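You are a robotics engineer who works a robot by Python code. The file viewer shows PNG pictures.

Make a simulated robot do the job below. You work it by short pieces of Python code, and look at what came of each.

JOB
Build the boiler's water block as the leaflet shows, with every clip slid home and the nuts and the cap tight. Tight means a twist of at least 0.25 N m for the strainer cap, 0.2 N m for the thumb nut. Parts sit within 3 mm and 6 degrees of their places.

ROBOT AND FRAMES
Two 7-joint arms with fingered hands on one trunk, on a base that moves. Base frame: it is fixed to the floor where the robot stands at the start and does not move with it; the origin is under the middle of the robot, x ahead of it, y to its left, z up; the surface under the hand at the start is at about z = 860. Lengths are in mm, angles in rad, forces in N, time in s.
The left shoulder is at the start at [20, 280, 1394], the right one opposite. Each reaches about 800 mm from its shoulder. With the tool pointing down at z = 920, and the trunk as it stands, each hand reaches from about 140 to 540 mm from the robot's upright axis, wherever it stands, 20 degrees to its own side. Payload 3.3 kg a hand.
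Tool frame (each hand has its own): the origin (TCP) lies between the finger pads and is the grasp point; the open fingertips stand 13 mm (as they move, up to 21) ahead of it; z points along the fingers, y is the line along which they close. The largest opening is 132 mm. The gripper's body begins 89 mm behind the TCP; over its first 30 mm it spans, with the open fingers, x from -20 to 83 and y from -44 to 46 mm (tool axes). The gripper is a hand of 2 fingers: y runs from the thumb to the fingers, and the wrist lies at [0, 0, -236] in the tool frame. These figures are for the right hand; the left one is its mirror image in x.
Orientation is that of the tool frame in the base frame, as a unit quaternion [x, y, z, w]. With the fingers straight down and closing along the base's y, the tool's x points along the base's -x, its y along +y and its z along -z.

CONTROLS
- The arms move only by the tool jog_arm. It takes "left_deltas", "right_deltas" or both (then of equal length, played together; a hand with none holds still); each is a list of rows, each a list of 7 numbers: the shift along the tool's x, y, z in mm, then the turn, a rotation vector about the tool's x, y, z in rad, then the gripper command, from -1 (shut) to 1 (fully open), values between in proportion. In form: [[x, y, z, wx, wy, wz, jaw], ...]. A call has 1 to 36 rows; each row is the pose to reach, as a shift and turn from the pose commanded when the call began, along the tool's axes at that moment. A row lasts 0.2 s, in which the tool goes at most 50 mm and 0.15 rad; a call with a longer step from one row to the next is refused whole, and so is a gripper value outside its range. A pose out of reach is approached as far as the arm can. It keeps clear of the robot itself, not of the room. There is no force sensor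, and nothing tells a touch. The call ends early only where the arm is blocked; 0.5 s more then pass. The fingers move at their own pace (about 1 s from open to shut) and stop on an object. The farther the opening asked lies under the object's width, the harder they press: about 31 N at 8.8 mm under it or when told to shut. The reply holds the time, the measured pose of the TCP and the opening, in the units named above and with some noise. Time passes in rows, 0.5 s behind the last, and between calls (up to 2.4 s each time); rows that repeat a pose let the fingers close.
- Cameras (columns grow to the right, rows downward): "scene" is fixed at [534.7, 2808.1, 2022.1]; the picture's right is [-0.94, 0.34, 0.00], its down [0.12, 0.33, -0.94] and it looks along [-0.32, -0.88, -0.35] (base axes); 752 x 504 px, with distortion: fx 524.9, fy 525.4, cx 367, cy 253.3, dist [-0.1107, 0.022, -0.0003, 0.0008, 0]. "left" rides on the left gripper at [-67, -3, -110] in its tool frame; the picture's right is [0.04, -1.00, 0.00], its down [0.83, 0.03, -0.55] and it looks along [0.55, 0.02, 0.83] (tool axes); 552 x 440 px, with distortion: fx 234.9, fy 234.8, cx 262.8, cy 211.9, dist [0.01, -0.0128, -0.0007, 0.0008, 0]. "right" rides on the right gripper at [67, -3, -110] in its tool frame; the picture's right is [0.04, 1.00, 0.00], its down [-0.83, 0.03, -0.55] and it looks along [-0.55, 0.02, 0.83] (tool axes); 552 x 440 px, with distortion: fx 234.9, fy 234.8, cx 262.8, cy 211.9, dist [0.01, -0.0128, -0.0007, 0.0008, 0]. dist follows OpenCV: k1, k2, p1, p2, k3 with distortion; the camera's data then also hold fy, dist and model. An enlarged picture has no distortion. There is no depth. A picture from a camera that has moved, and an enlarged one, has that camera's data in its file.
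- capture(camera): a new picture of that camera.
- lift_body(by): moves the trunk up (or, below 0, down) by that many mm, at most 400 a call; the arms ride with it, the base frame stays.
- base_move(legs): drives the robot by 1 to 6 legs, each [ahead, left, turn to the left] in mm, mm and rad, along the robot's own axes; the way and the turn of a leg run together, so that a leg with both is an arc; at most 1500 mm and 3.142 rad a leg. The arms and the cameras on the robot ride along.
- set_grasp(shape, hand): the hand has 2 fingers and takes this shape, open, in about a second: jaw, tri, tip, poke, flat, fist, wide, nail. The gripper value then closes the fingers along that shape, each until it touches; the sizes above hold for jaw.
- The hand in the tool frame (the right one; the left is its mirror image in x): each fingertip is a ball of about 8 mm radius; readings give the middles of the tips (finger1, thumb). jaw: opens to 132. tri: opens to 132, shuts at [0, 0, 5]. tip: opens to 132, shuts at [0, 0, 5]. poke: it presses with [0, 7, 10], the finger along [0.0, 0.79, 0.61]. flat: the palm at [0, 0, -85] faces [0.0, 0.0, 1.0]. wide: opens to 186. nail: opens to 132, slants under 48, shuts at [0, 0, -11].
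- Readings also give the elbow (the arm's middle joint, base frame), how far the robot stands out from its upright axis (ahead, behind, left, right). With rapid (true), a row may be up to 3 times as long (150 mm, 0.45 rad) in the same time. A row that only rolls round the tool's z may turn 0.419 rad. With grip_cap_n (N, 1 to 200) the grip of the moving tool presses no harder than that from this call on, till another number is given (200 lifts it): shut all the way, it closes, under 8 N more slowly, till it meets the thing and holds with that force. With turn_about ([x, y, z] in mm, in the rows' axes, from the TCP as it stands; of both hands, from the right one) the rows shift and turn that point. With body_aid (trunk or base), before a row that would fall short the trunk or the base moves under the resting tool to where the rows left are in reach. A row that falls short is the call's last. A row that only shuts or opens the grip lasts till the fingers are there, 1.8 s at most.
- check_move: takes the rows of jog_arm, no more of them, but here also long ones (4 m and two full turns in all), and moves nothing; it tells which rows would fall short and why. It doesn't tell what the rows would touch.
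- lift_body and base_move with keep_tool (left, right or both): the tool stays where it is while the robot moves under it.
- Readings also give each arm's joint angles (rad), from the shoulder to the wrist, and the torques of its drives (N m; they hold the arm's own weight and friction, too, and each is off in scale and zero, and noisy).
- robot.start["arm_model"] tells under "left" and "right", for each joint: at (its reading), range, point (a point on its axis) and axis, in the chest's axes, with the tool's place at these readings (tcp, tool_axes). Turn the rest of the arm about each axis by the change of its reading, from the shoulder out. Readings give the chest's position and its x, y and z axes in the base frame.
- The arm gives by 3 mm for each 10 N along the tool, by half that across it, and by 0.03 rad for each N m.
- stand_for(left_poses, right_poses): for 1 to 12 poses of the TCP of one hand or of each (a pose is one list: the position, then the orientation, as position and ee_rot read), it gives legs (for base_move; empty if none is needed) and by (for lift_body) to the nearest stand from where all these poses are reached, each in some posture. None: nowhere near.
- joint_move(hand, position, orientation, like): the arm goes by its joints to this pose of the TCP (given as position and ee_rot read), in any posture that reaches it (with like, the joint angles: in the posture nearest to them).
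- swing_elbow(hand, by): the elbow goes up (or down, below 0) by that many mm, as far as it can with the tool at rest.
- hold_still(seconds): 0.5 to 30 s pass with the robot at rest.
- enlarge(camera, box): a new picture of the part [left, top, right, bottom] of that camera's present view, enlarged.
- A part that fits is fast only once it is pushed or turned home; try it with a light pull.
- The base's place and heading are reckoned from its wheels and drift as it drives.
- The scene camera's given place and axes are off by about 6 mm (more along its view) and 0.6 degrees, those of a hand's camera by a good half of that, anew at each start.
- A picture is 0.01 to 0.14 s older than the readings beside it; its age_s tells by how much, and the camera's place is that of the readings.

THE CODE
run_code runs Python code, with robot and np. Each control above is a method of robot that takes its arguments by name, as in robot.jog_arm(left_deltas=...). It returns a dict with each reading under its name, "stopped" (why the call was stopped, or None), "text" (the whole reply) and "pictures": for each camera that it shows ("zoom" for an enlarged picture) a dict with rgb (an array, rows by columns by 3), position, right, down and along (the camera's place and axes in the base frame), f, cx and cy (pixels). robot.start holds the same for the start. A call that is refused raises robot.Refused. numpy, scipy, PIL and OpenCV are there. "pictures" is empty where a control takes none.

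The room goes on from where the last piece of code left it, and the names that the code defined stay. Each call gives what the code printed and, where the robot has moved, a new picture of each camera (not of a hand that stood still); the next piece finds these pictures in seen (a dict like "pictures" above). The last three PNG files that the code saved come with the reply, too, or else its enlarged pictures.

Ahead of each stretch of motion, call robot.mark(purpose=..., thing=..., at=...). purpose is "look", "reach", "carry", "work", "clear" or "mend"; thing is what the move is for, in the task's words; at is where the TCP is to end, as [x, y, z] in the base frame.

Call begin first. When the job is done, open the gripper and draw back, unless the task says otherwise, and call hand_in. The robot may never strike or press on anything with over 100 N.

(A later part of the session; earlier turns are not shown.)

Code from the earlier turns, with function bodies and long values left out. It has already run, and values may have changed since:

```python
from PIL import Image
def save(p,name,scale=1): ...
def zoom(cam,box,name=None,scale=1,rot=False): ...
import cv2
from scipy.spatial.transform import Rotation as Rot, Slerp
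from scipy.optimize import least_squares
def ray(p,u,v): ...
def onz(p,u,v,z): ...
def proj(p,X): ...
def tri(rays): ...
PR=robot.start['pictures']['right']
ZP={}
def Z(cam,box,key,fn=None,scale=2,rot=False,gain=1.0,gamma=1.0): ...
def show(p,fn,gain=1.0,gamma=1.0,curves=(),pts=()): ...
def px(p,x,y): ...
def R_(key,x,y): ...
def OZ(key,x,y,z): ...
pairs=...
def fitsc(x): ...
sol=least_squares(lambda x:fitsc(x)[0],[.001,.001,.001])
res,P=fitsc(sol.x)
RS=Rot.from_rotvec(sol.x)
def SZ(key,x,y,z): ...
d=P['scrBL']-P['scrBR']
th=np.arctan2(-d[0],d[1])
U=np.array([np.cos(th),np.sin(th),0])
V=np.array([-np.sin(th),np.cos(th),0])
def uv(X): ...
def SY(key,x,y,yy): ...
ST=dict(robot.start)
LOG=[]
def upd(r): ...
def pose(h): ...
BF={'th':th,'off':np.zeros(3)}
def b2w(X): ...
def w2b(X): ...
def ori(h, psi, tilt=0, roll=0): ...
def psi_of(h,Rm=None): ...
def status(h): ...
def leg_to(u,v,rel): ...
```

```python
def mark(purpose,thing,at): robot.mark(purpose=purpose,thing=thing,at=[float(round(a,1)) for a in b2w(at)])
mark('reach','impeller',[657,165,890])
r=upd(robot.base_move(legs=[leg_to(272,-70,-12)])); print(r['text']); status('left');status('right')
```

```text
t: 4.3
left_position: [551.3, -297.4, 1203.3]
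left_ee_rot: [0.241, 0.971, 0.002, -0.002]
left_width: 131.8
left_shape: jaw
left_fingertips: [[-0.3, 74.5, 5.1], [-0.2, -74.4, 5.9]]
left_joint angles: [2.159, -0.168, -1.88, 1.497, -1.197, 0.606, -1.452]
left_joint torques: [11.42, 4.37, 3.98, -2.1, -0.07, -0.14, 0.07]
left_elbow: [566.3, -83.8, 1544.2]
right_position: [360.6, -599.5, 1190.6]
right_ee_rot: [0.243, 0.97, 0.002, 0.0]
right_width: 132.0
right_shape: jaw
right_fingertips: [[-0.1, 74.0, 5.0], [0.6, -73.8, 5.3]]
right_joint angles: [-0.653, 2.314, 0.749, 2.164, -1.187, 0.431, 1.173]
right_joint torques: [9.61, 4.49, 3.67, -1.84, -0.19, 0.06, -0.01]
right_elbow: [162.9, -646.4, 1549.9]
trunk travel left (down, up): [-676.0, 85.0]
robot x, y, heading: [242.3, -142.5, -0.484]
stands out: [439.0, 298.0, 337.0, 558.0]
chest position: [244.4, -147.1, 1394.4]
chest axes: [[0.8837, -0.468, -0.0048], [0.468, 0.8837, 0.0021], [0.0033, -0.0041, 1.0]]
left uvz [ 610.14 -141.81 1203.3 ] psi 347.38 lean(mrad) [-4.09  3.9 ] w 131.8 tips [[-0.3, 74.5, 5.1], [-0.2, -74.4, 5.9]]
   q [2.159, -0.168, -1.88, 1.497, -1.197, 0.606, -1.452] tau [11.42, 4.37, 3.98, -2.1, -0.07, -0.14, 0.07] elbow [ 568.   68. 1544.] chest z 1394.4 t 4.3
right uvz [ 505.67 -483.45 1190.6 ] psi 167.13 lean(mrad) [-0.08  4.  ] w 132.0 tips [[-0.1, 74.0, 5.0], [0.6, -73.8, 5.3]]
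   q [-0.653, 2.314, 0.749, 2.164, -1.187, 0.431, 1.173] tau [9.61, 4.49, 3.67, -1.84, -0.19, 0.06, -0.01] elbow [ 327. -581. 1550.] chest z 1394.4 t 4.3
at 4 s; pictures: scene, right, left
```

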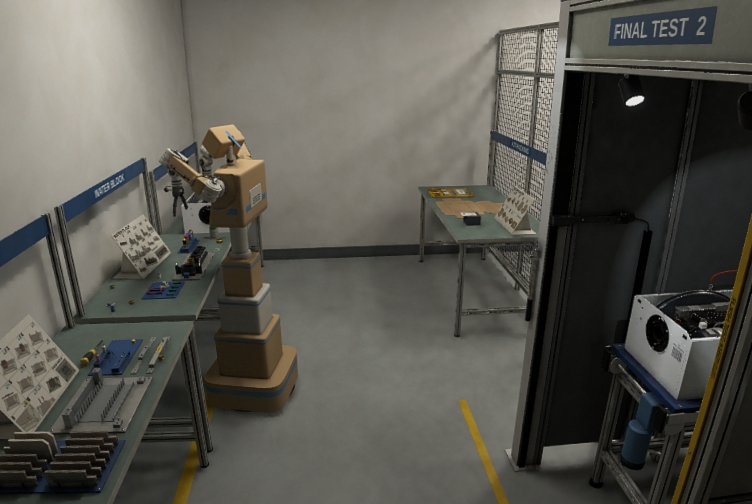

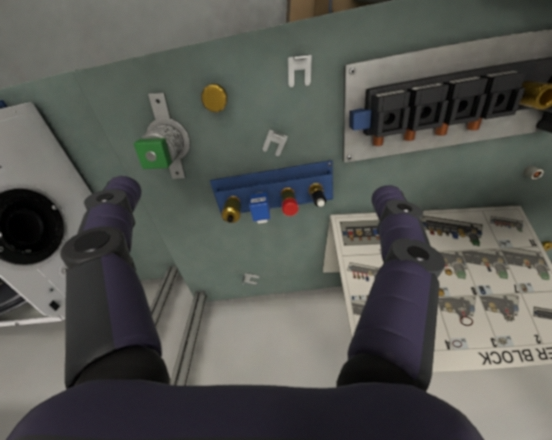

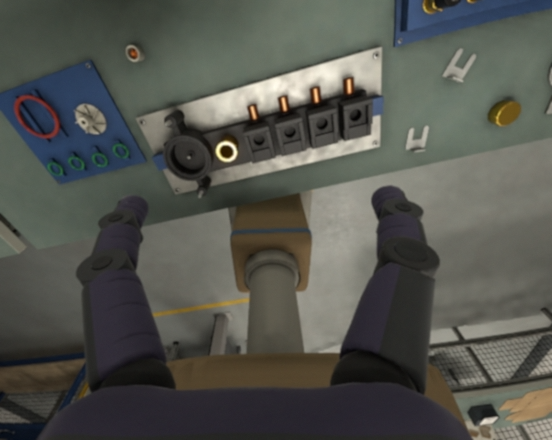

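```python
print('clip4',w2b(onz(seen['right'],251,279,858)))
Z('right',[400,290,552,380],'r1l','a.png',rot=True)
Z('right',[335,280,427,353],'r1m','b.png',rot=True)
Z('right',[200,150,340,295],'r1f','c.png',rot=True)
```

```text
clip4 [ 943.01 -594.16  858.  ]
at 4 s; pictures: a.png, b.png, c.png
```

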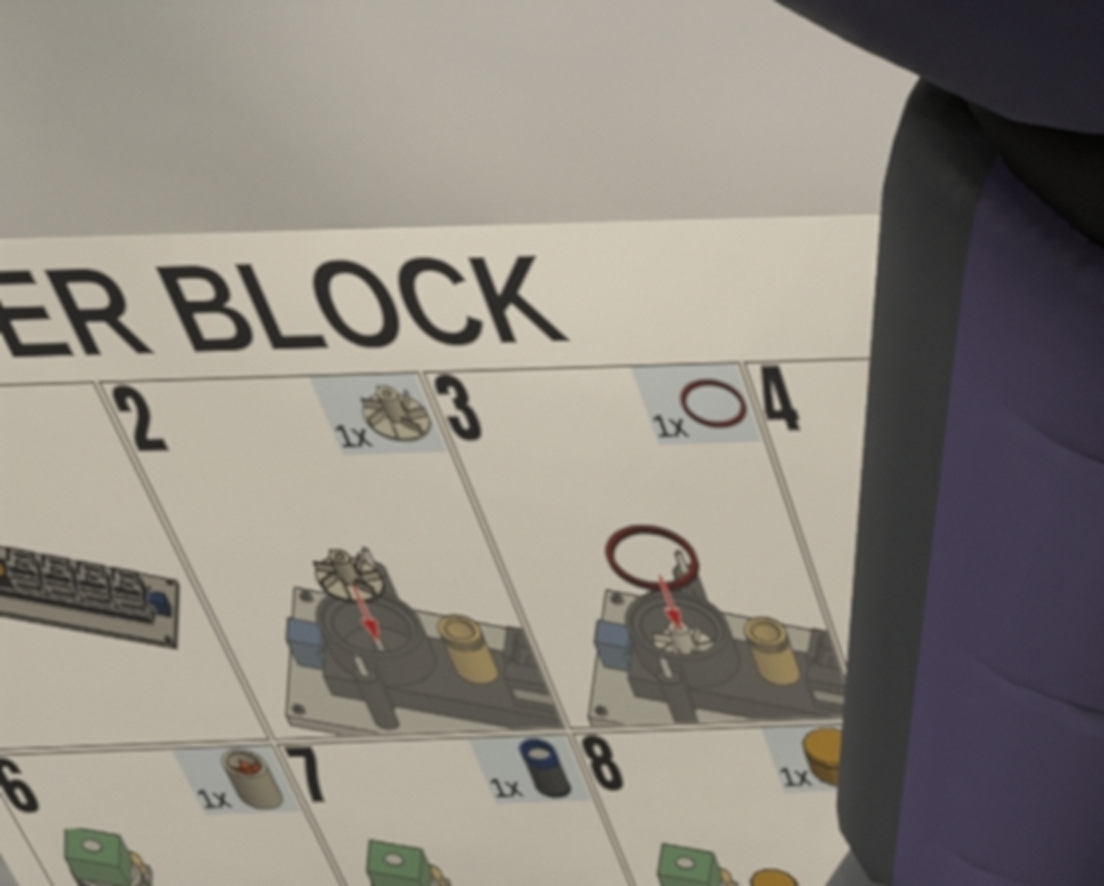

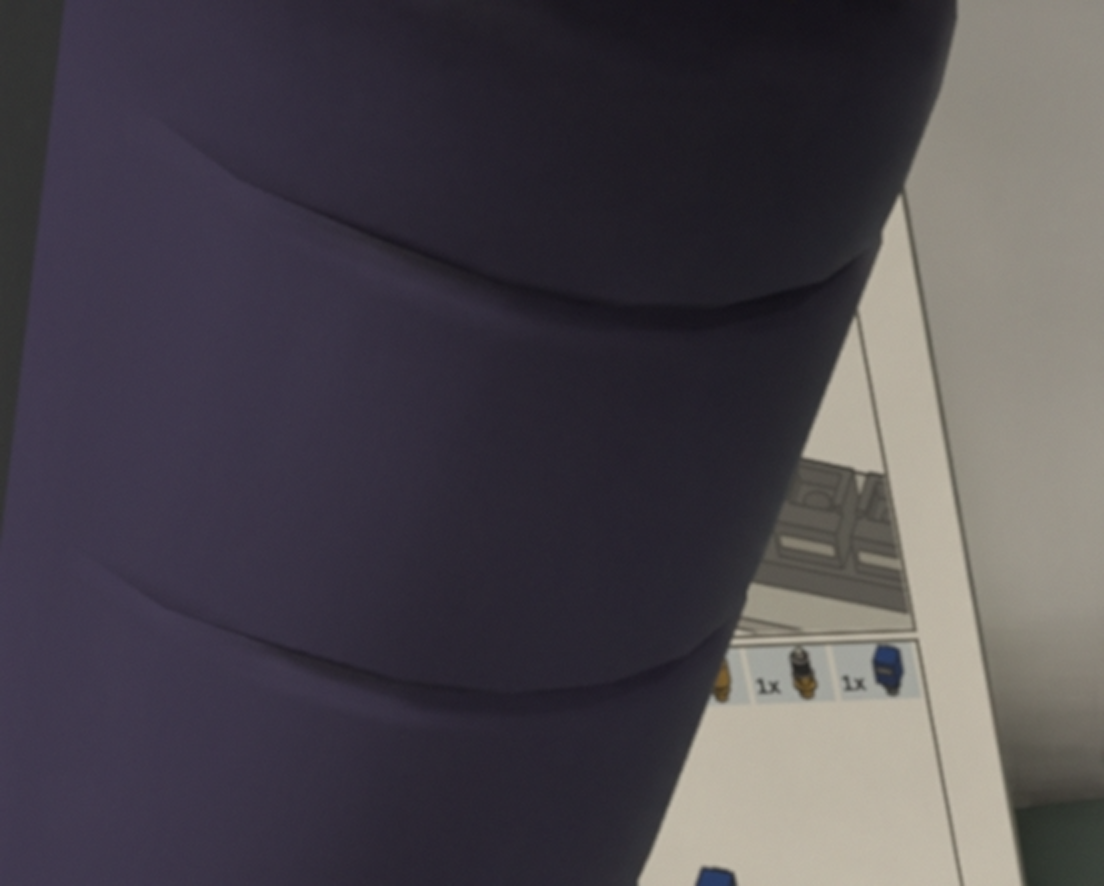

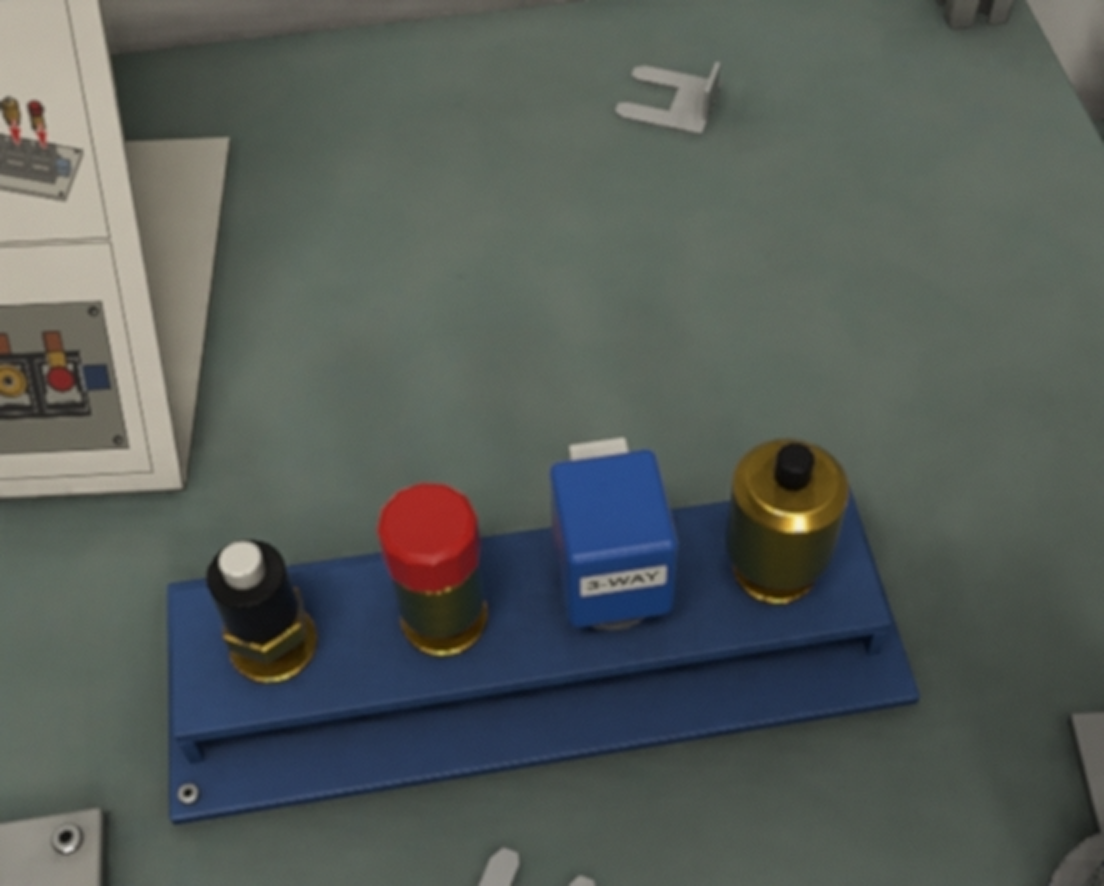

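```python
Z('left',[135,105,255,205],'l1a','a.png',gamma=0.6)
Z('left',[10,60,150,190],'l1b','b.png',gamma=0.8)
Z('left',[240,45,400,175],'l1c','c.png',gamma=0.6)
```

```text
at 4 s; pictures: a.png, b.png, c.png
```

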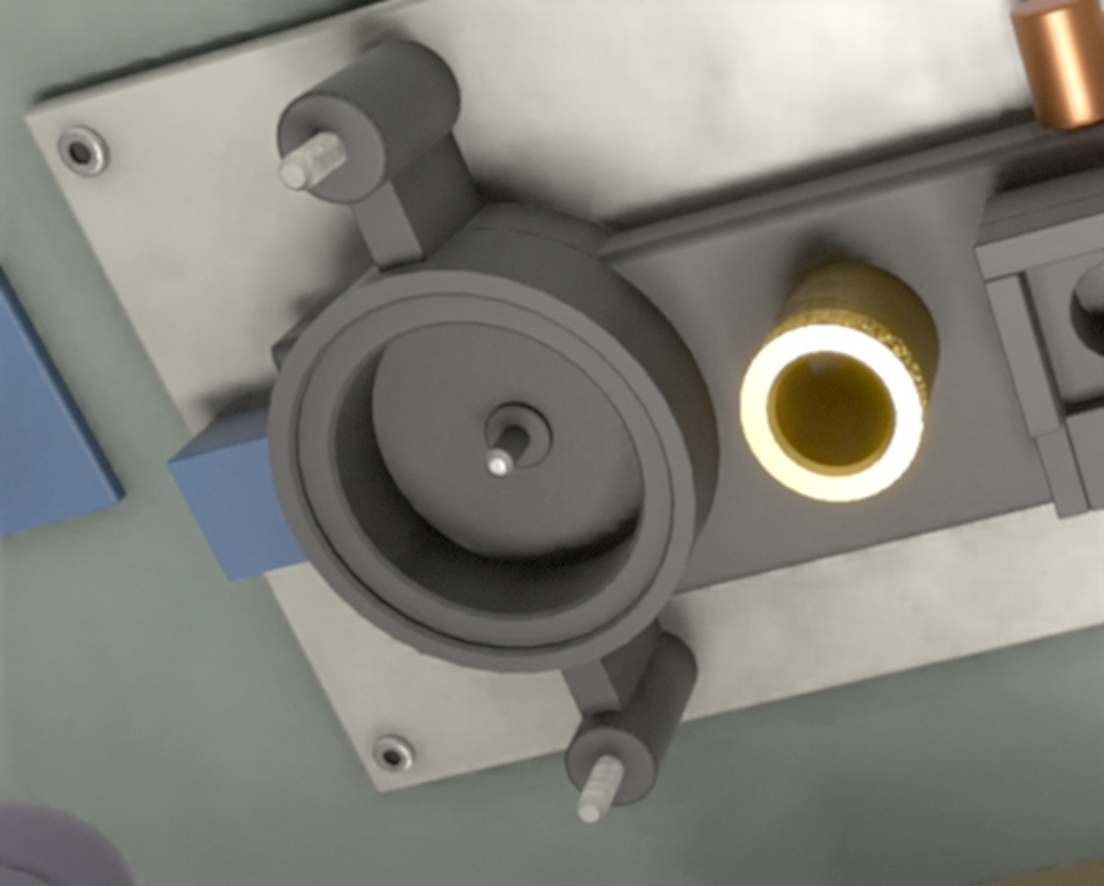

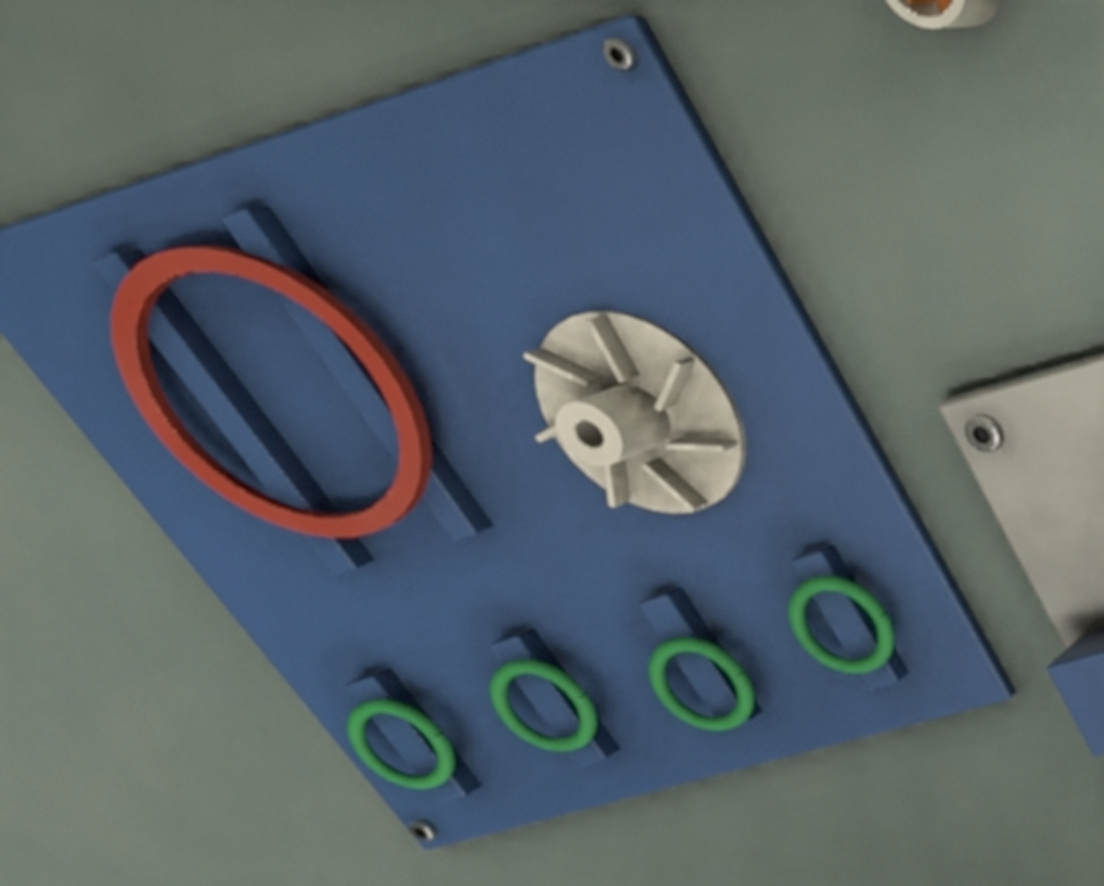

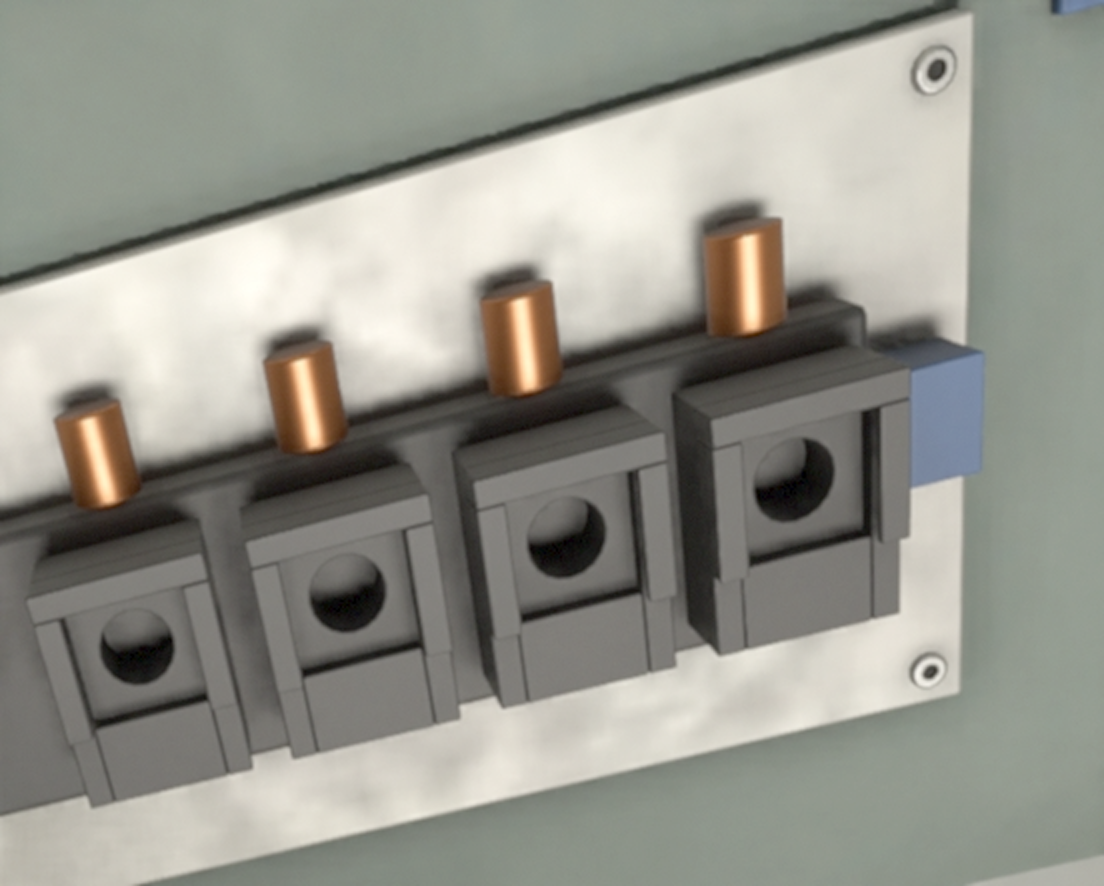

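```python
Z('right',[335,55,455,170],'r1a','a.png',rot=True,gamma=0.6)
Z('right',[440,45,552,185],'r1b','b.png',rot=True,gamma=0.6)
Z('right',[125,75,245,185],'r1c','c.png',rot=True,gamma=0.8)
Z('right',[255,45,365,165],'r1d',rot=True)
Z('left',[390,30,530,160],'l1d')
Z('left',[90,20,182,93],'l1e')
```

```text
at 4 s; pictures: a.png, b.png, c.png
```

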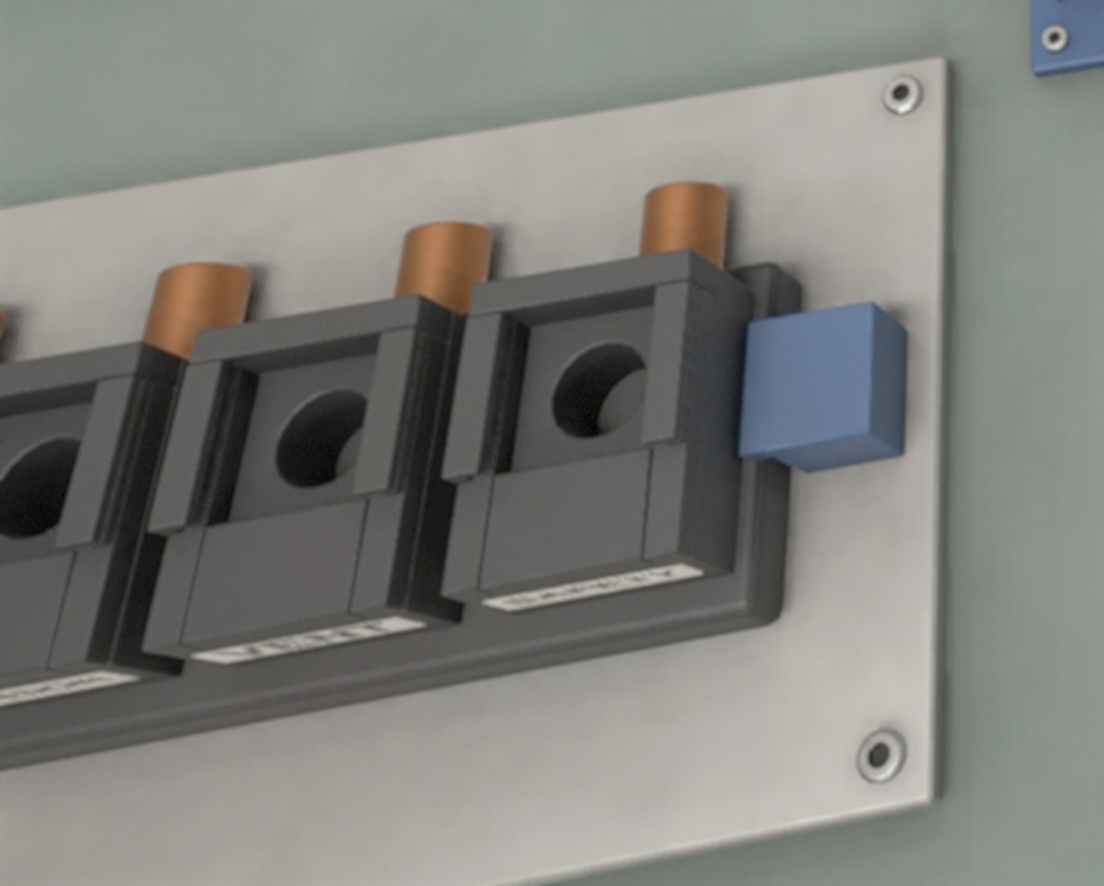

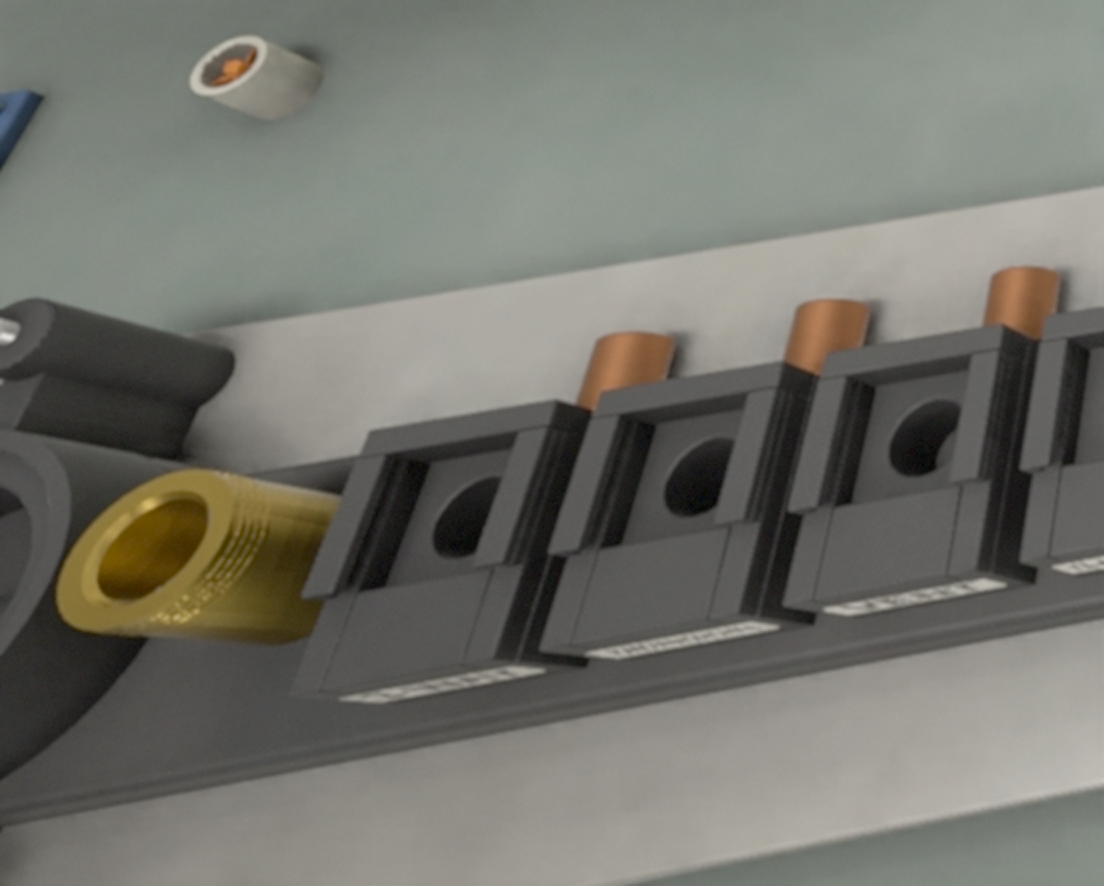

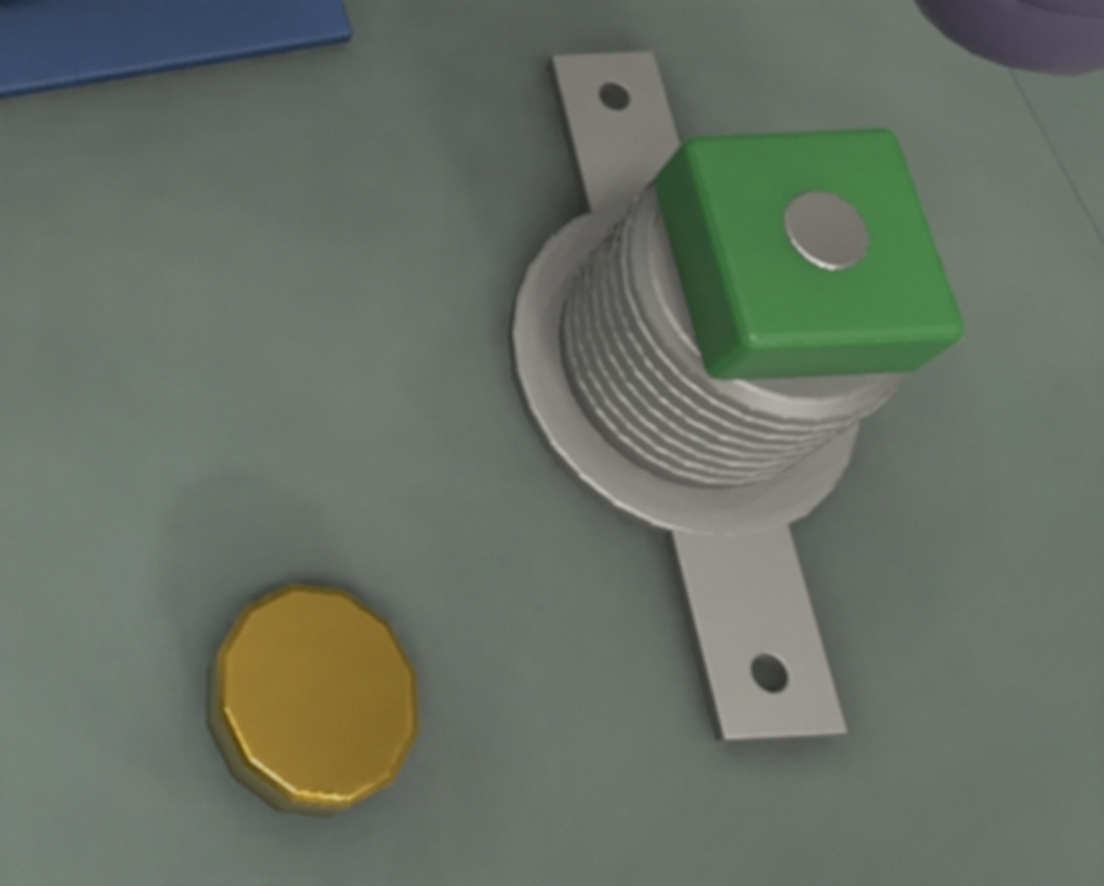

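```python
src=r'''
PAR={};PRI={};FIX=set();OBS=[];VIEWS={};FEAT={}
def par(n,v,s=None):
    PAR[n]=float(v)
    if s is not None: PRI[n]=(float(v),s)
def par6(n,st,sr,v=(0,)*6):
    for i in range(6): par(f'{n}_{i}',v[i],(st if i<3 else sr)[i%3] if hasattr(st,'__len__') else (st if i<3 else sr))
def g6(n,P=None):
    P=P or PAR
    return np.array([P[f'{n}_{i}'] for i in range(6)])
def rv(w): return cv2.Rodrigues(np.array(w,float))[0]
STN={'k':1}
CT={'right':np.array([67,-3,-110.]),'left':np.array([-67,-3,-110.])}
def vid(p,stance=None):
    if 'vid' in p: return p['vid']
    key=(p['cam'],)+tuple(np.round(p['position'],1))+tuple(np.round(p['along'],4))+tuple(np.round(p['right'],4))
    for n,v in VIEWS.items():
        if v['key']==key: p['vid']=n; return n
    n='v%d'%len(VIEWS)
    Rm=np.stack([p['right'],p['down'],p['along']],1).astype(float); u_,_,vt=np.linalg.svd(Rm); Rm=u_@vt
    st=0 if p['cam']=='scene' else (STN['k'] if stance is None else stance)
    VIEWS[n]=dict(key=key,cam=p['cam'],R=Rm,o=np.array(p['position'],float),st=st)
    if p['cam']!='scene' and stance is None:
        VIEWS[n]['tcp']=np.array(ST[p['cam']+'_position'],float); VIEWS[n]['q']=np.array(ST[p['cam']+'_ee_rot'],float); VIEWS[n]['tips']=np.array(ST[p['cam']+'_fingertips'],float)
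    if p['cam']!='scene': par6(n,0.4,0.002)
    p['vid']=n; return n
def campose(n,P=None):
    # true camera pose in the block frame
    v=VIEWS[n]; e=g6('cam'+v['cam'],P); s=g6('st%d'%v['st'],P)
    Rm=v['R']@rv(e[3:]); o=v['o']+v['R']@e[:3]
    if v['cam']!='scene':
        d=g6(n,P); c=v['o']+v['R'][:,2]*129; Rn=rv(d[3:]); Rm=Rn@Rm; o=c+Rn@(o-c)+d[:3]
    C=np.array([564,-70,900.])
    Rs=rv([s[3],s[4],0])@rv([0,0,-(TH0+s[5])]); Cb=rv([0,0,TH0])@C
    return Rs@Rm, Rs@(o-Cb)+C+s[:3]
def feat(n,kind,*ex):
    co=[compile(str(e),'f','eval') for e in ex]; FEAT[n]=(kind,co,sorted({x for c in co for x in c.co_names if x not in('np','sin','cos')}))
def fval(n,P=None): return np.array([eval(c,{'sin':np.sin,'cos':np.cos},P or PAR) for c in FEAT[n][1]],float)
def newpt(n,X,s=30):
    for a,x in zip('uvz',X): par(n+'_'+a,x,s)
    feat(n,'pt',n+'_u',n+'_v',n+'_z')
def norm(p,uv_):
    uv_=np.atleast_2d(np.array(uv_,float))
    if 'dist' in p:
        K=np.array([[p['f'],0,p['cx']],[0,p['fy'],p['cy']],[0,0,1.]])
        return cv2.undistortPoints(uv_[:,None,:],K,np.array(p['dist'],float))[:,0]
    return (uv_-[p['cx'],p['cy']])/p['f']
def pick(key,**kw):
    p=ZP[key]
    for n,(x,y) in kw.items():
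        OBS[:]=[o for o in OBS if not(o['key']==key and o['f']==n)]
        OBS.append(dict(key=key,v=vid(p),f=n,xy=norm(p,px(p,x,y)),s=1.0/p['f']))
def cproj(Rm,o,X):
    c=(np.atleast_2d(X)-o)@Rm; return c[:,:2]/c[:,2:]
def resid(ob,P,cp=None):
    Rm,o=cp or campose(ob['v'],P); k=FEAT[ob['f']][0]; f=fval(ob['f'],P); xy=ob['xy']
    if k=='pt': return (cproj(Rm,o,f)-xy).ravel()/ob['s']
    if k=='line':
        a,b=cproj(Rm,o,[f[:3],f[3:6]]); t=(b-a)/np.linalg.norm(b-a)
        return ((xy-a)@np.array([-t[1],t[0]]))/ob['s']
    if k=='circ':
        d=np.c_[xy,np.ones(len(xy))]@Rm.T; X=o+d*((f[2]-o[2])/d[:,2:])
        w=X[:,:2]-f[:2]; w/=np.linalg.norm(w,axis=1)[:,None]
        Q=np.c_[f[:2]+w*f[3],np.full(len(w),f[2])]; T=np.c_[-w[:,1],w[:,0],np.zeros(len(w))]
        a=cproj(Rm,o,Q); t=cproj(Rm,o,Q+0.01*T)-a; t/=np.linalg.norm(t,axis=1)[:,None]
        return ((xy-a)[:,0]*-t[:,1]+(xy-a)[:,1]*t[:,0])/ob['s']
def camdeps(n):
    v=VIEWS[n]; l=[f'cam{v["cam"]}_{i}' for i in range(6)]+[f'st{v["st"]}_{i}' for i in range(6)]
    if v['cam']!='scene': l+=[f'{n}_{i}' for i in range(6)]
    return l
COV={}
def solve(obs=None,free=None,it=6,verbose=True):
    obs=OBS if obs is None else obs
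    names=sorted({n for o in obs for n in camdeps(o['v'])+FEAT[o['f']][2]}-FIX)
    if free is not None: names=[n for n in names if free(n)]
    ix={n:i for i,n in enumerate(names)}; N=len(names)
    for _ in range(it):
        H=np.zeros((N,N));g=np.zeros(N);cache={};tot=0;cnt=0
        for v in {o['v'] for o in obs}:
            cache[v]={None:campose(v)}
            for n in camdeps(v):
                if n in ix:
                    x=PAR[n];PAR[n]=x+1e-5;cache[v][n]=campose(v);PAR[n]=x
        for o in obs:
            c=cache[o['v']]; r0=resid(o,PAR,c[None]); J=[];I=[]
            for n in c:
                if n: J.append((resid(o,PAR,c[n])-r0)/1e-5);I.append(ix[n])
            for n in FEAT[o['f']][2]:
                if n in ix:
                    x=PAR[n];PAR[n]=x+1e-5;J.append((resid(o,PAR,c[None])-r0)/1e-5);PAR[n]=x;I.append(ix[n])
            k=o.get('k',1.0)
            w=1/(1+(r0*k/(2.5 if _>1 else 10))**2); o['rms']=float(np.sqrt(np.mean(r0**2))*k);o['med']=float(np.median(np.abs(r0))*k)
            if I:
                J=np.array(J).T; H[np.ix_(I,I)]+=J.T@(J*w[:,None]); g[I]+=J.T@(w*r0)
        for n,i in ix.items():
            if n in PRI: m,s=PRI[n];H[i,i]+=1/s**2;g[i]+=(PAR[n]-m)/s**2
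            else: H[i,i]+=1e-4
        dx=-np.linalg.solve(H,g)
        for n,i in ix.items(): PAR[n]+=dx[i]
    C=np.linalg.inv(H)
    for n,i in ix.items(): COV[n]=np.sqrt(C[i,i])
    if verbose: print('obs',len(obs),'median rms',round(np.median([o['rms'] for o in obs]),2),'worst',[(o['key'],o['f'],round(o['med'],1)) for o in sorted(obs,key=lambda o:-o['med'])[:5]])
def pp(*ns): print('  '.join('%s=%.2f(%.2f)'%(n,PAR[n],COV.get(n,0)) for n in ns))
def p6(n): print(n,g6(n)[:3],'mrad',g6(n)[3:]*1000,'+-',np.array([COV.get(f'{n}_{i}',0)*(1 if i<3 else 1000) for i in range(6)]))
def bproj(p,X):
    Rm,o=campose(vid(p)); xy=cproj(Rm,o,np.array(X,float))
    if 'dist' in p:
        k1,k2,p1,p2,k3=p['dist'];x,y=xy.T;r2=x*x+y*y;f=1+k1*r2+k2*r2**2
        return np.c_[p['f']*(x*f+2*p1*x*y+p2*(r2+2*x*x))+p['cx'],p['fy']*(y*f+p1*(r2+2*y*y)+2*p2*x*y)+p['cy']]
    return xy*p['f']+[p['cx'],p['cy']]
def bray(key,x,y):
    p=ZP[key];Rm,o=campose(vid(p));d=Rm@np.r_[norm(p,px(p,x,y))[0],1];return o,d/np.linalg.norm(d)
def BZ(key,x,y,z):
    o,d=bray(key,x,y);return o+d*(z-o[2])/d[2]
def circ(c,r,n=72,a0=0,a1=360):
    a=np.radians(np.linspace(a0,a1,n,endpoint=False));return np.c_[c[0]+r*np.cos(a),c[1]+r*np.sin(a),np.full(n,c[2])]
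def fcurve(n,m=72,rng=(0,360)):
    k=FEAT[n][0];f=fval(n)
    if k=='circ': return circ(f[:3],f[3],m,*rng)
    if k=='line': return f[:3]+np.linspace(0.08,0.92,m//3)[:,None]*(f[3:6]-f[:3])
    return f[None]
def draw(key,fn,feats=(),curves=(),pts=(),gamma=0.7,edges=False):
    p=ZP[key];a=(np.asarray(p['rgb']).astype(float)/255)**gamma;s=p.get('scale',2)
    im=cv2.resize((a*255).astype(np.uint8),None,fx=s,fy=s,interpolation=cv2.INTER_CUBIC)
    def dots(q,col):
        for x,y in (q+0.5)*s-0.5:
            if abs(x)<5000 and abs(y)<5000: cv2.circle(im,(int(round(x*16)),int(round(y*16))),18,col,-1,cv2.LINE_AA,4)
    pts=list(pts)
    for n in feats:
        if FEAT[n][0]=='pt': pts.append(fval(n))
        else: dots(bproj(p,fcurve(n,48)),(0,255,255))
    for c in curves: dots(bproj(p,c),(255,255,0))
    if edges:
        for o in OBS:
            if o['key']==key and FEAT[o['f']][0]!='pt': dots(o['xy']*p['f']+[p['cx'],p['cy']],(255,0,0))
    for c in pts:
        x,y=((bproj(p,c)+0.5)*s-0.5)[0]
        if abs(x)<5000 and abs(y)<5000: cv2.drawMarker(im,(int(round(x)),int(round(y))),(255,0,255),cv2.MARKER_CROSS,14,1)
    if p.get('rot'): im=im[::-1,::-1]
    Image.fromarray(np.ascontiguousarray(im)).save(fn)
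from scipy.ndimage import map_coordinates,gaussian_filter
def edgepts(p,q,closed=False,w=4,thr=2.0,sign=0,chan=None):
    if 'sm' not in p: p['sm']=gaussian_filter((np.asarray(p['rgb']).astype(np.float32)/255)**0.7*255,(0.7,0.7,0))
    sm=p['sm'] if chan is None else (p['sm']@np.array(chan,np.float32))[...,None]
    t=(np.roll(q,-1,0)-np.roll(q,1,0)) if closed else np.gradient(q,axis=0); t/=np.linalg.norm(t,axis=1)[:,None]; nn=np.c_[-t[:,1],t[:,0]]
    ss=np.arange(-w-1,w+1.01,0.25); h,wd=sm.shape[:2]; out=[];idx=[]
    for i,(a,n_,t_) in enumerate(zip(q,nn,t)):
        if not(w+2<a[0]<wd-w-3 and w+2<a[1]<h-w-3): continue
        G=a+ss[:,None,None]*n_+np.array([-1.5,0,1.5])[None,:,None]*t_
        pr=np.stack([map_coordinates(sm[...,c],[G[...,1],G[...,0]],order=1).mean(1) for c in range(sm.shape[2])],1)
        d=(pr[8:]-pr[:-8])/2; m=np.sqrt((d**2).mean(1)) if sign==0 else sign*d.mean(1); k=int(np.argmax(m))
        if k<2 or k>len(m)-3 or m[k]<thr: continue
        den=m[k-2]-2*m[k]+m[k+2]; off=(m[k-2]-m[k+2])/den if den<0 else 0
        out.append(a+n_*(ss[k+4]+off*0.25));idx.append(i)
    return np.array(out),np.array(idx)
def edge(key,n,w=4,rng=(0,360),m=60,thr=2.0,sign=0,chan=None):
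    p=ZP[key]; q=bproj(p,fcurve(n,m,rng)); e,_=edgepts(p,q,FEAT[n][0]=='circ' and rng[1]-rng[0]==360,w,thr,sign,chan)
    OBS[:]=[o for o in OBS if not(o['key']==key and o['f']==n)]
    if len(e)>=5:
        k=max(1,np.sqrt(len(e)/6)); OBS.append(dict(key=key,v=vid(p),f=n,xy=norm(p,e),s=0.4*k/p['f'],k=k))
    return len(e)
'''
exec(src); open('ba.py','w').write(src)
TH0=th
par6('camright',2.5,0.005);par6('camleft',2.5,0.005);par6('camscene',8,0.01)
par6('st0',(15,15,0.3),(0.001,0.001,0.03));par6('st1',(15,15,0.01),(0.001,0.001,0.03))
for k in ZP: vid(ZP[k],0 if k[1]=='0' else None)
# block model
for n,v in dict(scU=72.4,scV0=75.5,scV1=-337.5,scZ=864,sd=66,studZ=931,postZ=912,shaftZ=901,slV=-70,slZ=924,p1V=-125,pitch=53,floorZ=898,railZ=908,shelfZ=903,hw=21.5,backU=21,railF=-16,shelfF=-38,plU=80,plV0=83,plV1=-345,plZ=862,pU=564).items(): par(n,v,20)
feat('scrBL','pt','564+scU','scV0','scZ');feat('scrFL','pt','564-scU','scV0','scZ');feat('scrBR','pt','564+scU','scV1','scZ');feat('scrFR','pt','564-scU','scV1','scZ')
feat('cBL','pt','564+plU','plV0','plZ');feat('cFL','pt','564-plU','plV0','plZ');feat('cBR','pt','564+plU','plV1','plZ');feat('cFR','pt','564-plU','plV1','plZ')
feat('studB','pt','564+sd',5,'studZ');feat('studF','pt','564-sd',5,'studZ');feat('postB','pt','564+sd',5,'postZ');feat('postF','pt','564-sd',5,'postZ')
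feat('shaft','pt',564,5,'shaftZ');feat('sleeve','pt',564,'slV','slZ')
for i in range(4):
    v=f'(p1V-{i}*pitch)';j=i+1
    feat(f'h{j}','pt','pU',v,'floorZ')
    for s,sg in(('L','+'),('R','-')):
        feat(f'b{s}{j}','pt','pU+backU',v+sg+'hw','railZ');feat(f'r{s}{j}','pt','pU+railF',v+sg+'hw','railZ');feat(f's{s}{j}','pt','pU+shelfF',v+sg+'hw','shelfZ')
newpt('valve',[732,31,870]);newpt('nut1',[959,160,862]);newpt('sensor',[685,-408,932]);newpt('trayscr',[737,116,858]);newpt('imp',[657,165,882]);newpt('rackscr',[655,-385,858]);newpt('mhF',[474,-650,862]);newpt('mhB',[606,-650,862]);newpt('mtop',[540,-650,950])
pick('l1a',scrBL=(80,151),scrFL=(391,753),studB=(294,175),studF=(589,811),shaft=(498,461),sleeve=(831,412),postB=(331,146),postF=(610,765),cBL=(27,112),cFL=(381,792))
pick('l1c',scrBR=(936,69),scrFR=(930,671),cBR=(970,12),cFR=(959,692),h1=(137,646),h2=(347,592),h3=(566,536),h4=(794,479),bL4=(708,418),bR4=(907,368),rL4=(720,581),rR4=(909,537),sL4=(722,654),sR4=(899,613),bL1=(27,599),sL1=(92,807),sR1=(251,768))
pick('l1b',trayscr=(617,54),imp=(588,432))
pick('r1a',scrBR=(901,92),scrFR=(879,755),cBR=(944,58),cFR=(931,798),bL4=(475,285),bR4=(691,250),rL4=(443,478),rR4=(678,439),sL4=(443,596),sR4=(679,555),rackscr=(1054,37))
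pick('r1b',sleeve=(152,547),valve=(229,66),bL1=(369,432),bR1=(556,401),rL1=(304,596),rR1=(508,563))
pick('r1c',mhB=(614,96),mhF=(769,673),mtop=(826,229))
pick('r1f',sensor=(241,559),rackscr=(188,793))
pick('r0a',scrBR=(1082,238),bL4=(685,211),bR4=(958,281),rL4=(632,412),rR4=(915,487),sL4=(596,546),sR4=(884,625),h4=(780,403),h3=(448,313),h2=(130,228))
pick('r0b',scrBL=(322,144),studB=(521,6),shaft=(391,384),sleeve=(751,410),postB=(552,80),cBL=(311,114))
pick('r0c',scrFR=(828,773),nut1=(333,65),valve=(351,268),sensor=(1055,416),trayscr=(249,252),rackscr=(938,536))
pick('s0a',scrBL=(326,964),scrFL=(949,941),scrBR=(740,356),scrFR=(1290,341),studB=(392,590),studF=(956,567),sleeve=(753,497),postB=(402,668),postF=(965,646))
pick('s0b',nut1=(255,446),valve=(927,287),trayscr=(857,393),imp=(1001,385))
pick('s0c',sensor=(491,493),mhB=(913,441),mhF=(1277,445),mtop=(1068,223),rackscr=(613,730))
solve(it=8)
for n in('camright','camleft','camscene','st0','st1'):p6(n)
pp(*'scU scV0 scV1 scZ sd studZ postZ shaftZ slV slZ p1V pitch floorZ railZ shelfZ hw backU railF shelfF plU plZ pU'.split())
for n in 'valve nut1 sensor trayscr imp mhF mhB mtop'.split(): print(n,fval(n))
```

```text
obs 91 median rms 0.41 worst [('r1b', 'rR1', 1.5), ('l1c', 'sL4', 1.5), ('r1a', 'rR4', 1.3), ('r0c', 'trayscr', 1.2), ('l1a', 'cFL', 1.1)]
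camright [ 1.92 -1.79  0.83] mrad [-5.52 -1.76  3.15] +- [2.   1.91 1.81 2.49 2.28 2.32]
camleft [ 2.17 -0.77 -1.82] mrad [ 4.45  3.29 -1.79] +- [1.88 1.84 1.79 2.77 2.82 3.06]
camscene [ 4.73  3.13 -0.38] mrad [3.47 2.13 5.67] +- [6.8  5.03 7.51 1.42 2.11 2.38]
st0 [-0.74 -0.7   0.04] mrad [-0.01 -0.52 -4.6 ] +- [2.11 2.11 0.29 0.92 0.97 2.36]
st1 [ 2.59 -2.57 -0.  ] mrad [ 0.14  0.08 -9.86] +- [1.99 1.96 0.01 0.94 0.97 3.03]
scU=72.23(0.24)  scV0=75.31(0.39)  scV1=-336.00(1.09)  scZ=867.19(2.12)  sd=66.07(0.23)  studZ=934.40(2.03)  postZ=914.46(2.06)  shaftZ=903.85(2.12)  slV=-70.30(0.38)  slZ=926.64(2.05)  p1V=-126.31(0.48)  pitch=54.16(0.19)  floorZ=906.45(2.09)  railZ=919.99(2.05)  shelfZ=913.32(2.08)  hw=21.78(0.11)  backU=21.48(0.25)  railF=-15.97(0.25)  shelfF=-36.16(0.27)  plU=81.46(0.31)  plZ=863.78(2.21)  pU=564.06(0.22)
valve [731.97  32.04 874.32]
nut1 [958.86 160.28 867.7 ]
sensor [ 684.3  -406.52  935.86]
trayscr [737.43 117.4  863.11]
imp [663.49 165.72 884.94]
mhF [ 479.81 -658.66  861.1 ]
mhB [ 611.04 -675.48  861.2 ]
mtop [ 546.07 -667.48  943.55]
at 4 s; pictures: none, as the robot has not moved
```

```python
src2=r'''
C0=np.array([564,-70,900.])
def stR():
    s=g6('st%d'%STN['k']); return rv([s[3],s[4],0])@rv([0,0,-(TH0+s[5])]),s[:3]
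def b2w(X): Rs,t=stR(); return Rs.T@(np.array(X,float)-C0-t)+rv([0,0,TH0])@C0
def w2b(X): Rs,t=stR(); return Rs@(np.array(X,float)-rv([0,0,TH0])@C0)+C0+t
def sync(): BF['th']=TH0+PAR['st%d_5'%STN['k']]
CMD={};JAW={'left':1.0,'right':1.0}
def jw(w): return float(np.clip(w/66.-1,-1,1))
def recmd(h,level=True):
    p,Rm=pose(h); CMD[h]=(p,ori(h,psi_of(h)) if level else Rm)
def cpos(h): return w2b(CMD[h][0])
def cpsi(h): return psi_of(h,CMD[h][1])
def torows(h,poses):
    p0,R0=CMD[h];rows=[];prev=np.zeros(3)
    for p,Rm,g in poses:
        w=(R0.inv()*Rm).as_rotvec();n=np.linalg.norm(w)
        if n>1e-6:
            w=min([w*(n+2*np.pi*k)/n for k in(-1,0,1)],key=lambda a:np.linalg.norm(a-prev))
        prev=w; rows.append([float(a) for a in np.r_[R0.inv().apply(p-p0),w,g]])
    return rows
def plan(h,pts,psi=None,tilt=0,roll=0,R1=None,dpsi=None,w=None,v=42,vend=None,blend=40,turn=(0,1),grip=(0,1),wmax=0.14,acc=18,hold=0):
    sync();p0,R0=CMD[h]; pts=np.atleast_2d(np.array(pts,float)); Pw=[p0]+[b2w(x) for x in pts]
    if R1 is None: R1=R0 if psi is None else ori(h,psi,tilt,roll)
    if dpsi is None: dpsi=(psi_of(h,R1)-psi_of(h,R0)+180)%360-180
    dp=np.radians(dpsi); rest=(Rot.from_rotvec([0,0,-dp])*R1*R0.inv()).as_rotvec()
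    D=[Pw[0]]
    for i in range(1,len(Pw)-1):
        a,b,c=Pw[i-1:i+2];la=np.linalg.norm(a-b);lc=np.linalg.norm(c-b)
        A=b+(a-b)*min(blend/max(la,1e-6),0.5 if i>1 else 0.7);Cc=b+(c-b)*min(blend/max(lc,1e-6),0.5 if i<len(Pw)-2 else 0.7)
        for t in np.linspace(0,1,12): D.append((1-t)**2*A+2*t*(1-t)*b+t*t*Cc)
    D.append(Pw[-1]);D=np.array(D);s=np.r_[0,np.cumsum(np.linalg.norm(np.diff(D,axis=0),axis=1)+1e-9)];L=s[-1]
    f=np.linspace(0,1,801);P=np.stack([np.interp(f*L,s,D[:,k]) for k in range(3)],1)
    ft=np.clip((f-turn[0])/(turn[1]-turn[0]),0,1);ang=np.hypot(dp,np.linalg.norm(rest))*1.0
    cost=np.maximum(np.diff(f)*L/v,np.diff(ft)*ang/wmax)+1e-9; T=np.r_[0,np.cumsum(cost)]; tot=T[-1]
    a_=min(1.0,acc/v); ve=1.0 if vend is None else vend/v
    # speed profile in units of the full speed
    sp=np.minimum(1,np.minimum(np.sqrt(2*a_*T+1e-6),np.sqrt(2*a_*(0.5 if vend is not None else 1)*(tot-T)+1e-6)))
    tt=np.r_[0,np.cumsum(np.diff(T)/(0.5*(sp[1:]+sp[:-1])))]
    n=max(1,int(np.ceil(tt[-1]))); fs=np.interp(np.linspace(0,tt[-1],n+1)[1:],tt,f)
    g0=JAW[h];g1=g0 if w is None else jw(w);out=[]
    for x in fs:
        p=np.array([np.interp(x*L,s,D[:,k]) for k in range(3)]);y=np.clip((x-turn[0])/(turn[1]-turn[0]),0,1);z=np.clip((x-grip[0])/(grip[1]-grip[0]),0,1)
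        out.append((p,Rot.from_rotvec([0,0,dp*y])*Rot.from_rotvec(rest*y)*R0,g0+(g1-g0)*z))
    return out+[out[-1]]*hold
def play(plans,check=True,**kw):
    n=max(len(p) for p in plans.values())
    plans={h:p+[p[-1]]*(n-len(p)) for h,p in plans.items()}
    for i in range(0,n,36):
        a={h+'_deltas':torows(h,p[i:i+36]) for h,p in plans.items()}
        r=upd(robot.jog_arm(**a,**kw))
        for h,p in plans.items():
            q=p[i:i+36][-1];CMD[h]=q[:2];JAW[h]=q[2]
        if r.get('stopped'): print(r['text']); break
    for h in plans: 
        status(h); print('   meas-cmd',w2b(pose(h)[0])-cpos(h),'rot mrad',stR()[0]@(pose(h)[1]*CMD[h][1].inv()).as_rotvec()*1000,'rows',n)
    return r
def chk(h,pl):
    if len(pl)>36: pl=[pl[int(round(i))] for i in np.linspace(0,len(pl)-1,36)]
    r=robot.check_move(**{h+'_deltas':torows(h,pl)}); print(r['text']); return r
def go(h,pts,kw={},**k): return play({h:plan(h,pts,**k)},**kw)
def setw(h,w,n=1,**kw): return play({h:[(CMD[h][0],CMD[h][1],jw(w))]*n},**kw)
def nominal_px(cam,X):
    p=robot.capture(camera=cam)['pictures'][cam];p['cam']=cam;p['scale']=2;p['rot']=False;ZP['full_'+cam]=p
    return p
FULL={}
def ZA(cam,X,key,fn=None,size=None,px_=None,rot=None,gamma=0.7,feats=(),curves=(),pts=()):
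    # zoom about a point of the block frame; size in mm across
    if cam not in FULL or FULL[cam][0]!=(ST['t'],len(LOG)): FULL[cam]=((ST['t'],len(LOG)),nominal_px(cam,X))
    p=FULL[cam][1]; c=bproj(p,X)[0]; Rm,o=campose(vid(p)); H,W=p['rgb'].shape[:2]
    wd=px_ or max(W/6,size*p['f']/((np.array(X)-o)@Rm[:,2])); wd=min(wd,W); ht=wd*H/W
    x0=np.clip(c[0]-wd/2,0,W-wd);y0=np.clip(c[1]-ht/2,0,H-ht)
    if rot is None: rot=cam!='scene' and Rm[0,1]>0
    z=Z(cam,[x0,y0,x0+wd,y0+ht],key,rot=rot); vid(z)
    if fn: draw(key,fn,feats=feats,curves=curves,pts=pts,gamma=gamma)
    return z
'''
exec(src2); open('mv.py','w').write(src2); sync()
mark('reach','impeller',[663.5,165.7,945])
r=upd(robot.lift_body(by=-130))
recmd('left');recmd('right');status('left');status('right')
pl=plan('left',[[655,130,1030],[663.5,165.7,935]],psi=0,w=40,blend=80)
print(len(pl));chk('left',pl)
```

```text
left uvz [ 613.16 -143.3  1075.09] psi 347.95 lean(mrad) [-2.06  1.93] w 131.8 tips [[-0.3, 74.5, 5.1], [-0.2, -74.4, 5.9]]
   q [2.128, -0.159, -1.812, 1.485, -1.286, 0.562, -1.484] tau [10.97, 3.09, 4.01, -2.46, 0.02, -0.11, -0.01] elbow [ 579.   69. 1403.] chest z 1263.0 t 6.4
right uvz [ 511.21 -485.47 1061.85] psi 167.92 lean(mrad) [-2.   -0.07] w 132.0 tips [[-0.1, 74.0, 5.0], [0.6, -73.8, 5.3]]
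   q [-0.487, 2.456, 0.466, 2.187, -0.923, 0.468, 1.21] tau [8.2, 5.01, 2.4, -2.7, -0.01, 0.0, -0.09] elbow [ 328. -557. 1457.] chest z 1263.0 t 6.4
12
every row is in reach
left fingertips at the last pose, as now bent (base frame): [[703.0, 60.0, 931.0], [662.0, -84.0, 931.0]]
at 6 s; pictures: scene, right, left
```

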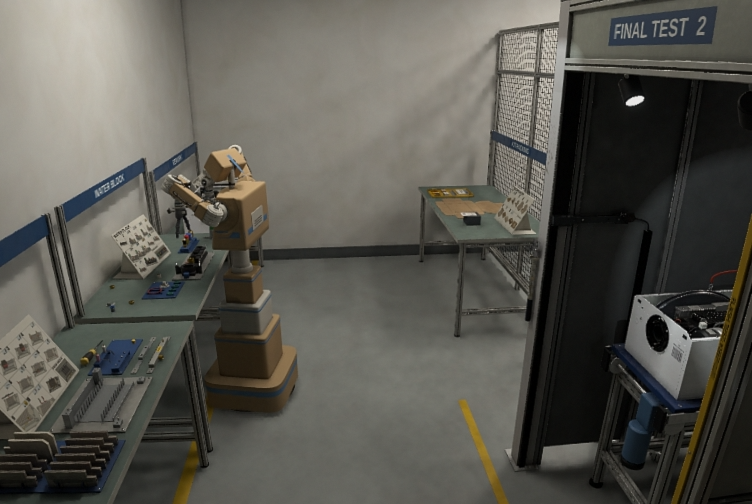

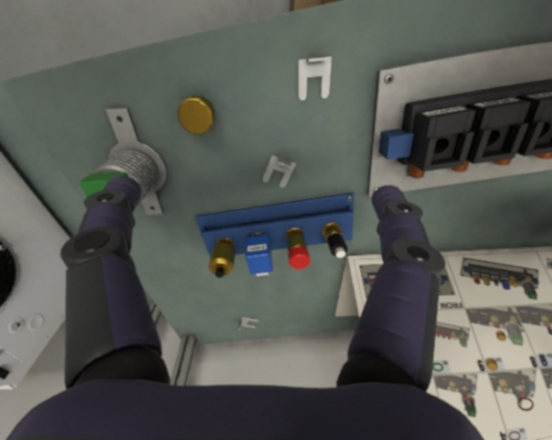

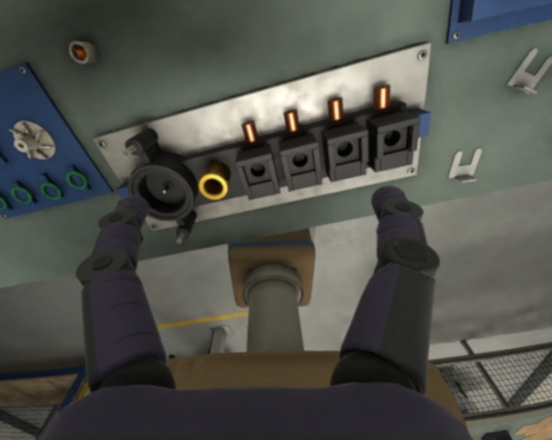

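```python
for n,v in dict(hoR=41,reR=36.5,boR=30,reZ=912,slR=15,slI=10.5,hR=9.5,hoZ=914.5).items(): par(n,v,10)
feat('hoO','circ',564,5,'hoZ','hoR');feat('hoRe','circ',564,5,'hoZ','reR');feat('hoB','circ',564,5,'reZ','boR');feat('slO','circ',564,'slV','slZ','slR');feat('slIn','circ',564,'slV','slZ','slI')
for i in range(4): feat(f'hc{i+1}','circ','pU',f'(p1V-{i}*pitch)','floorZ','hR')
ALLB=['hoO','hoRe','hoB','slO','slIn','studB','studF','shaft','postB','postF','scrBL','scrFL','scrBR','scrFR']+[f'{a}{j}' for a in('hc','bL','bR','rL','rR','sL','sR') for j in(1,2,3,4)]
ZA('left',[564,-10,910],'l2a','a.png',size=190,feats=ALLB,gamma=0.6)
ZA('left',[564,-153,910],'l2b','b.png',size=130,feats=ALLB,gamma=0.6)
ZA('left',[564,-275,900],'l2c','c.png',size=200,feats=ALLB,gamma=0.6)
```

```text
at 6 s; pictures: a.png, b.png, c.png
```

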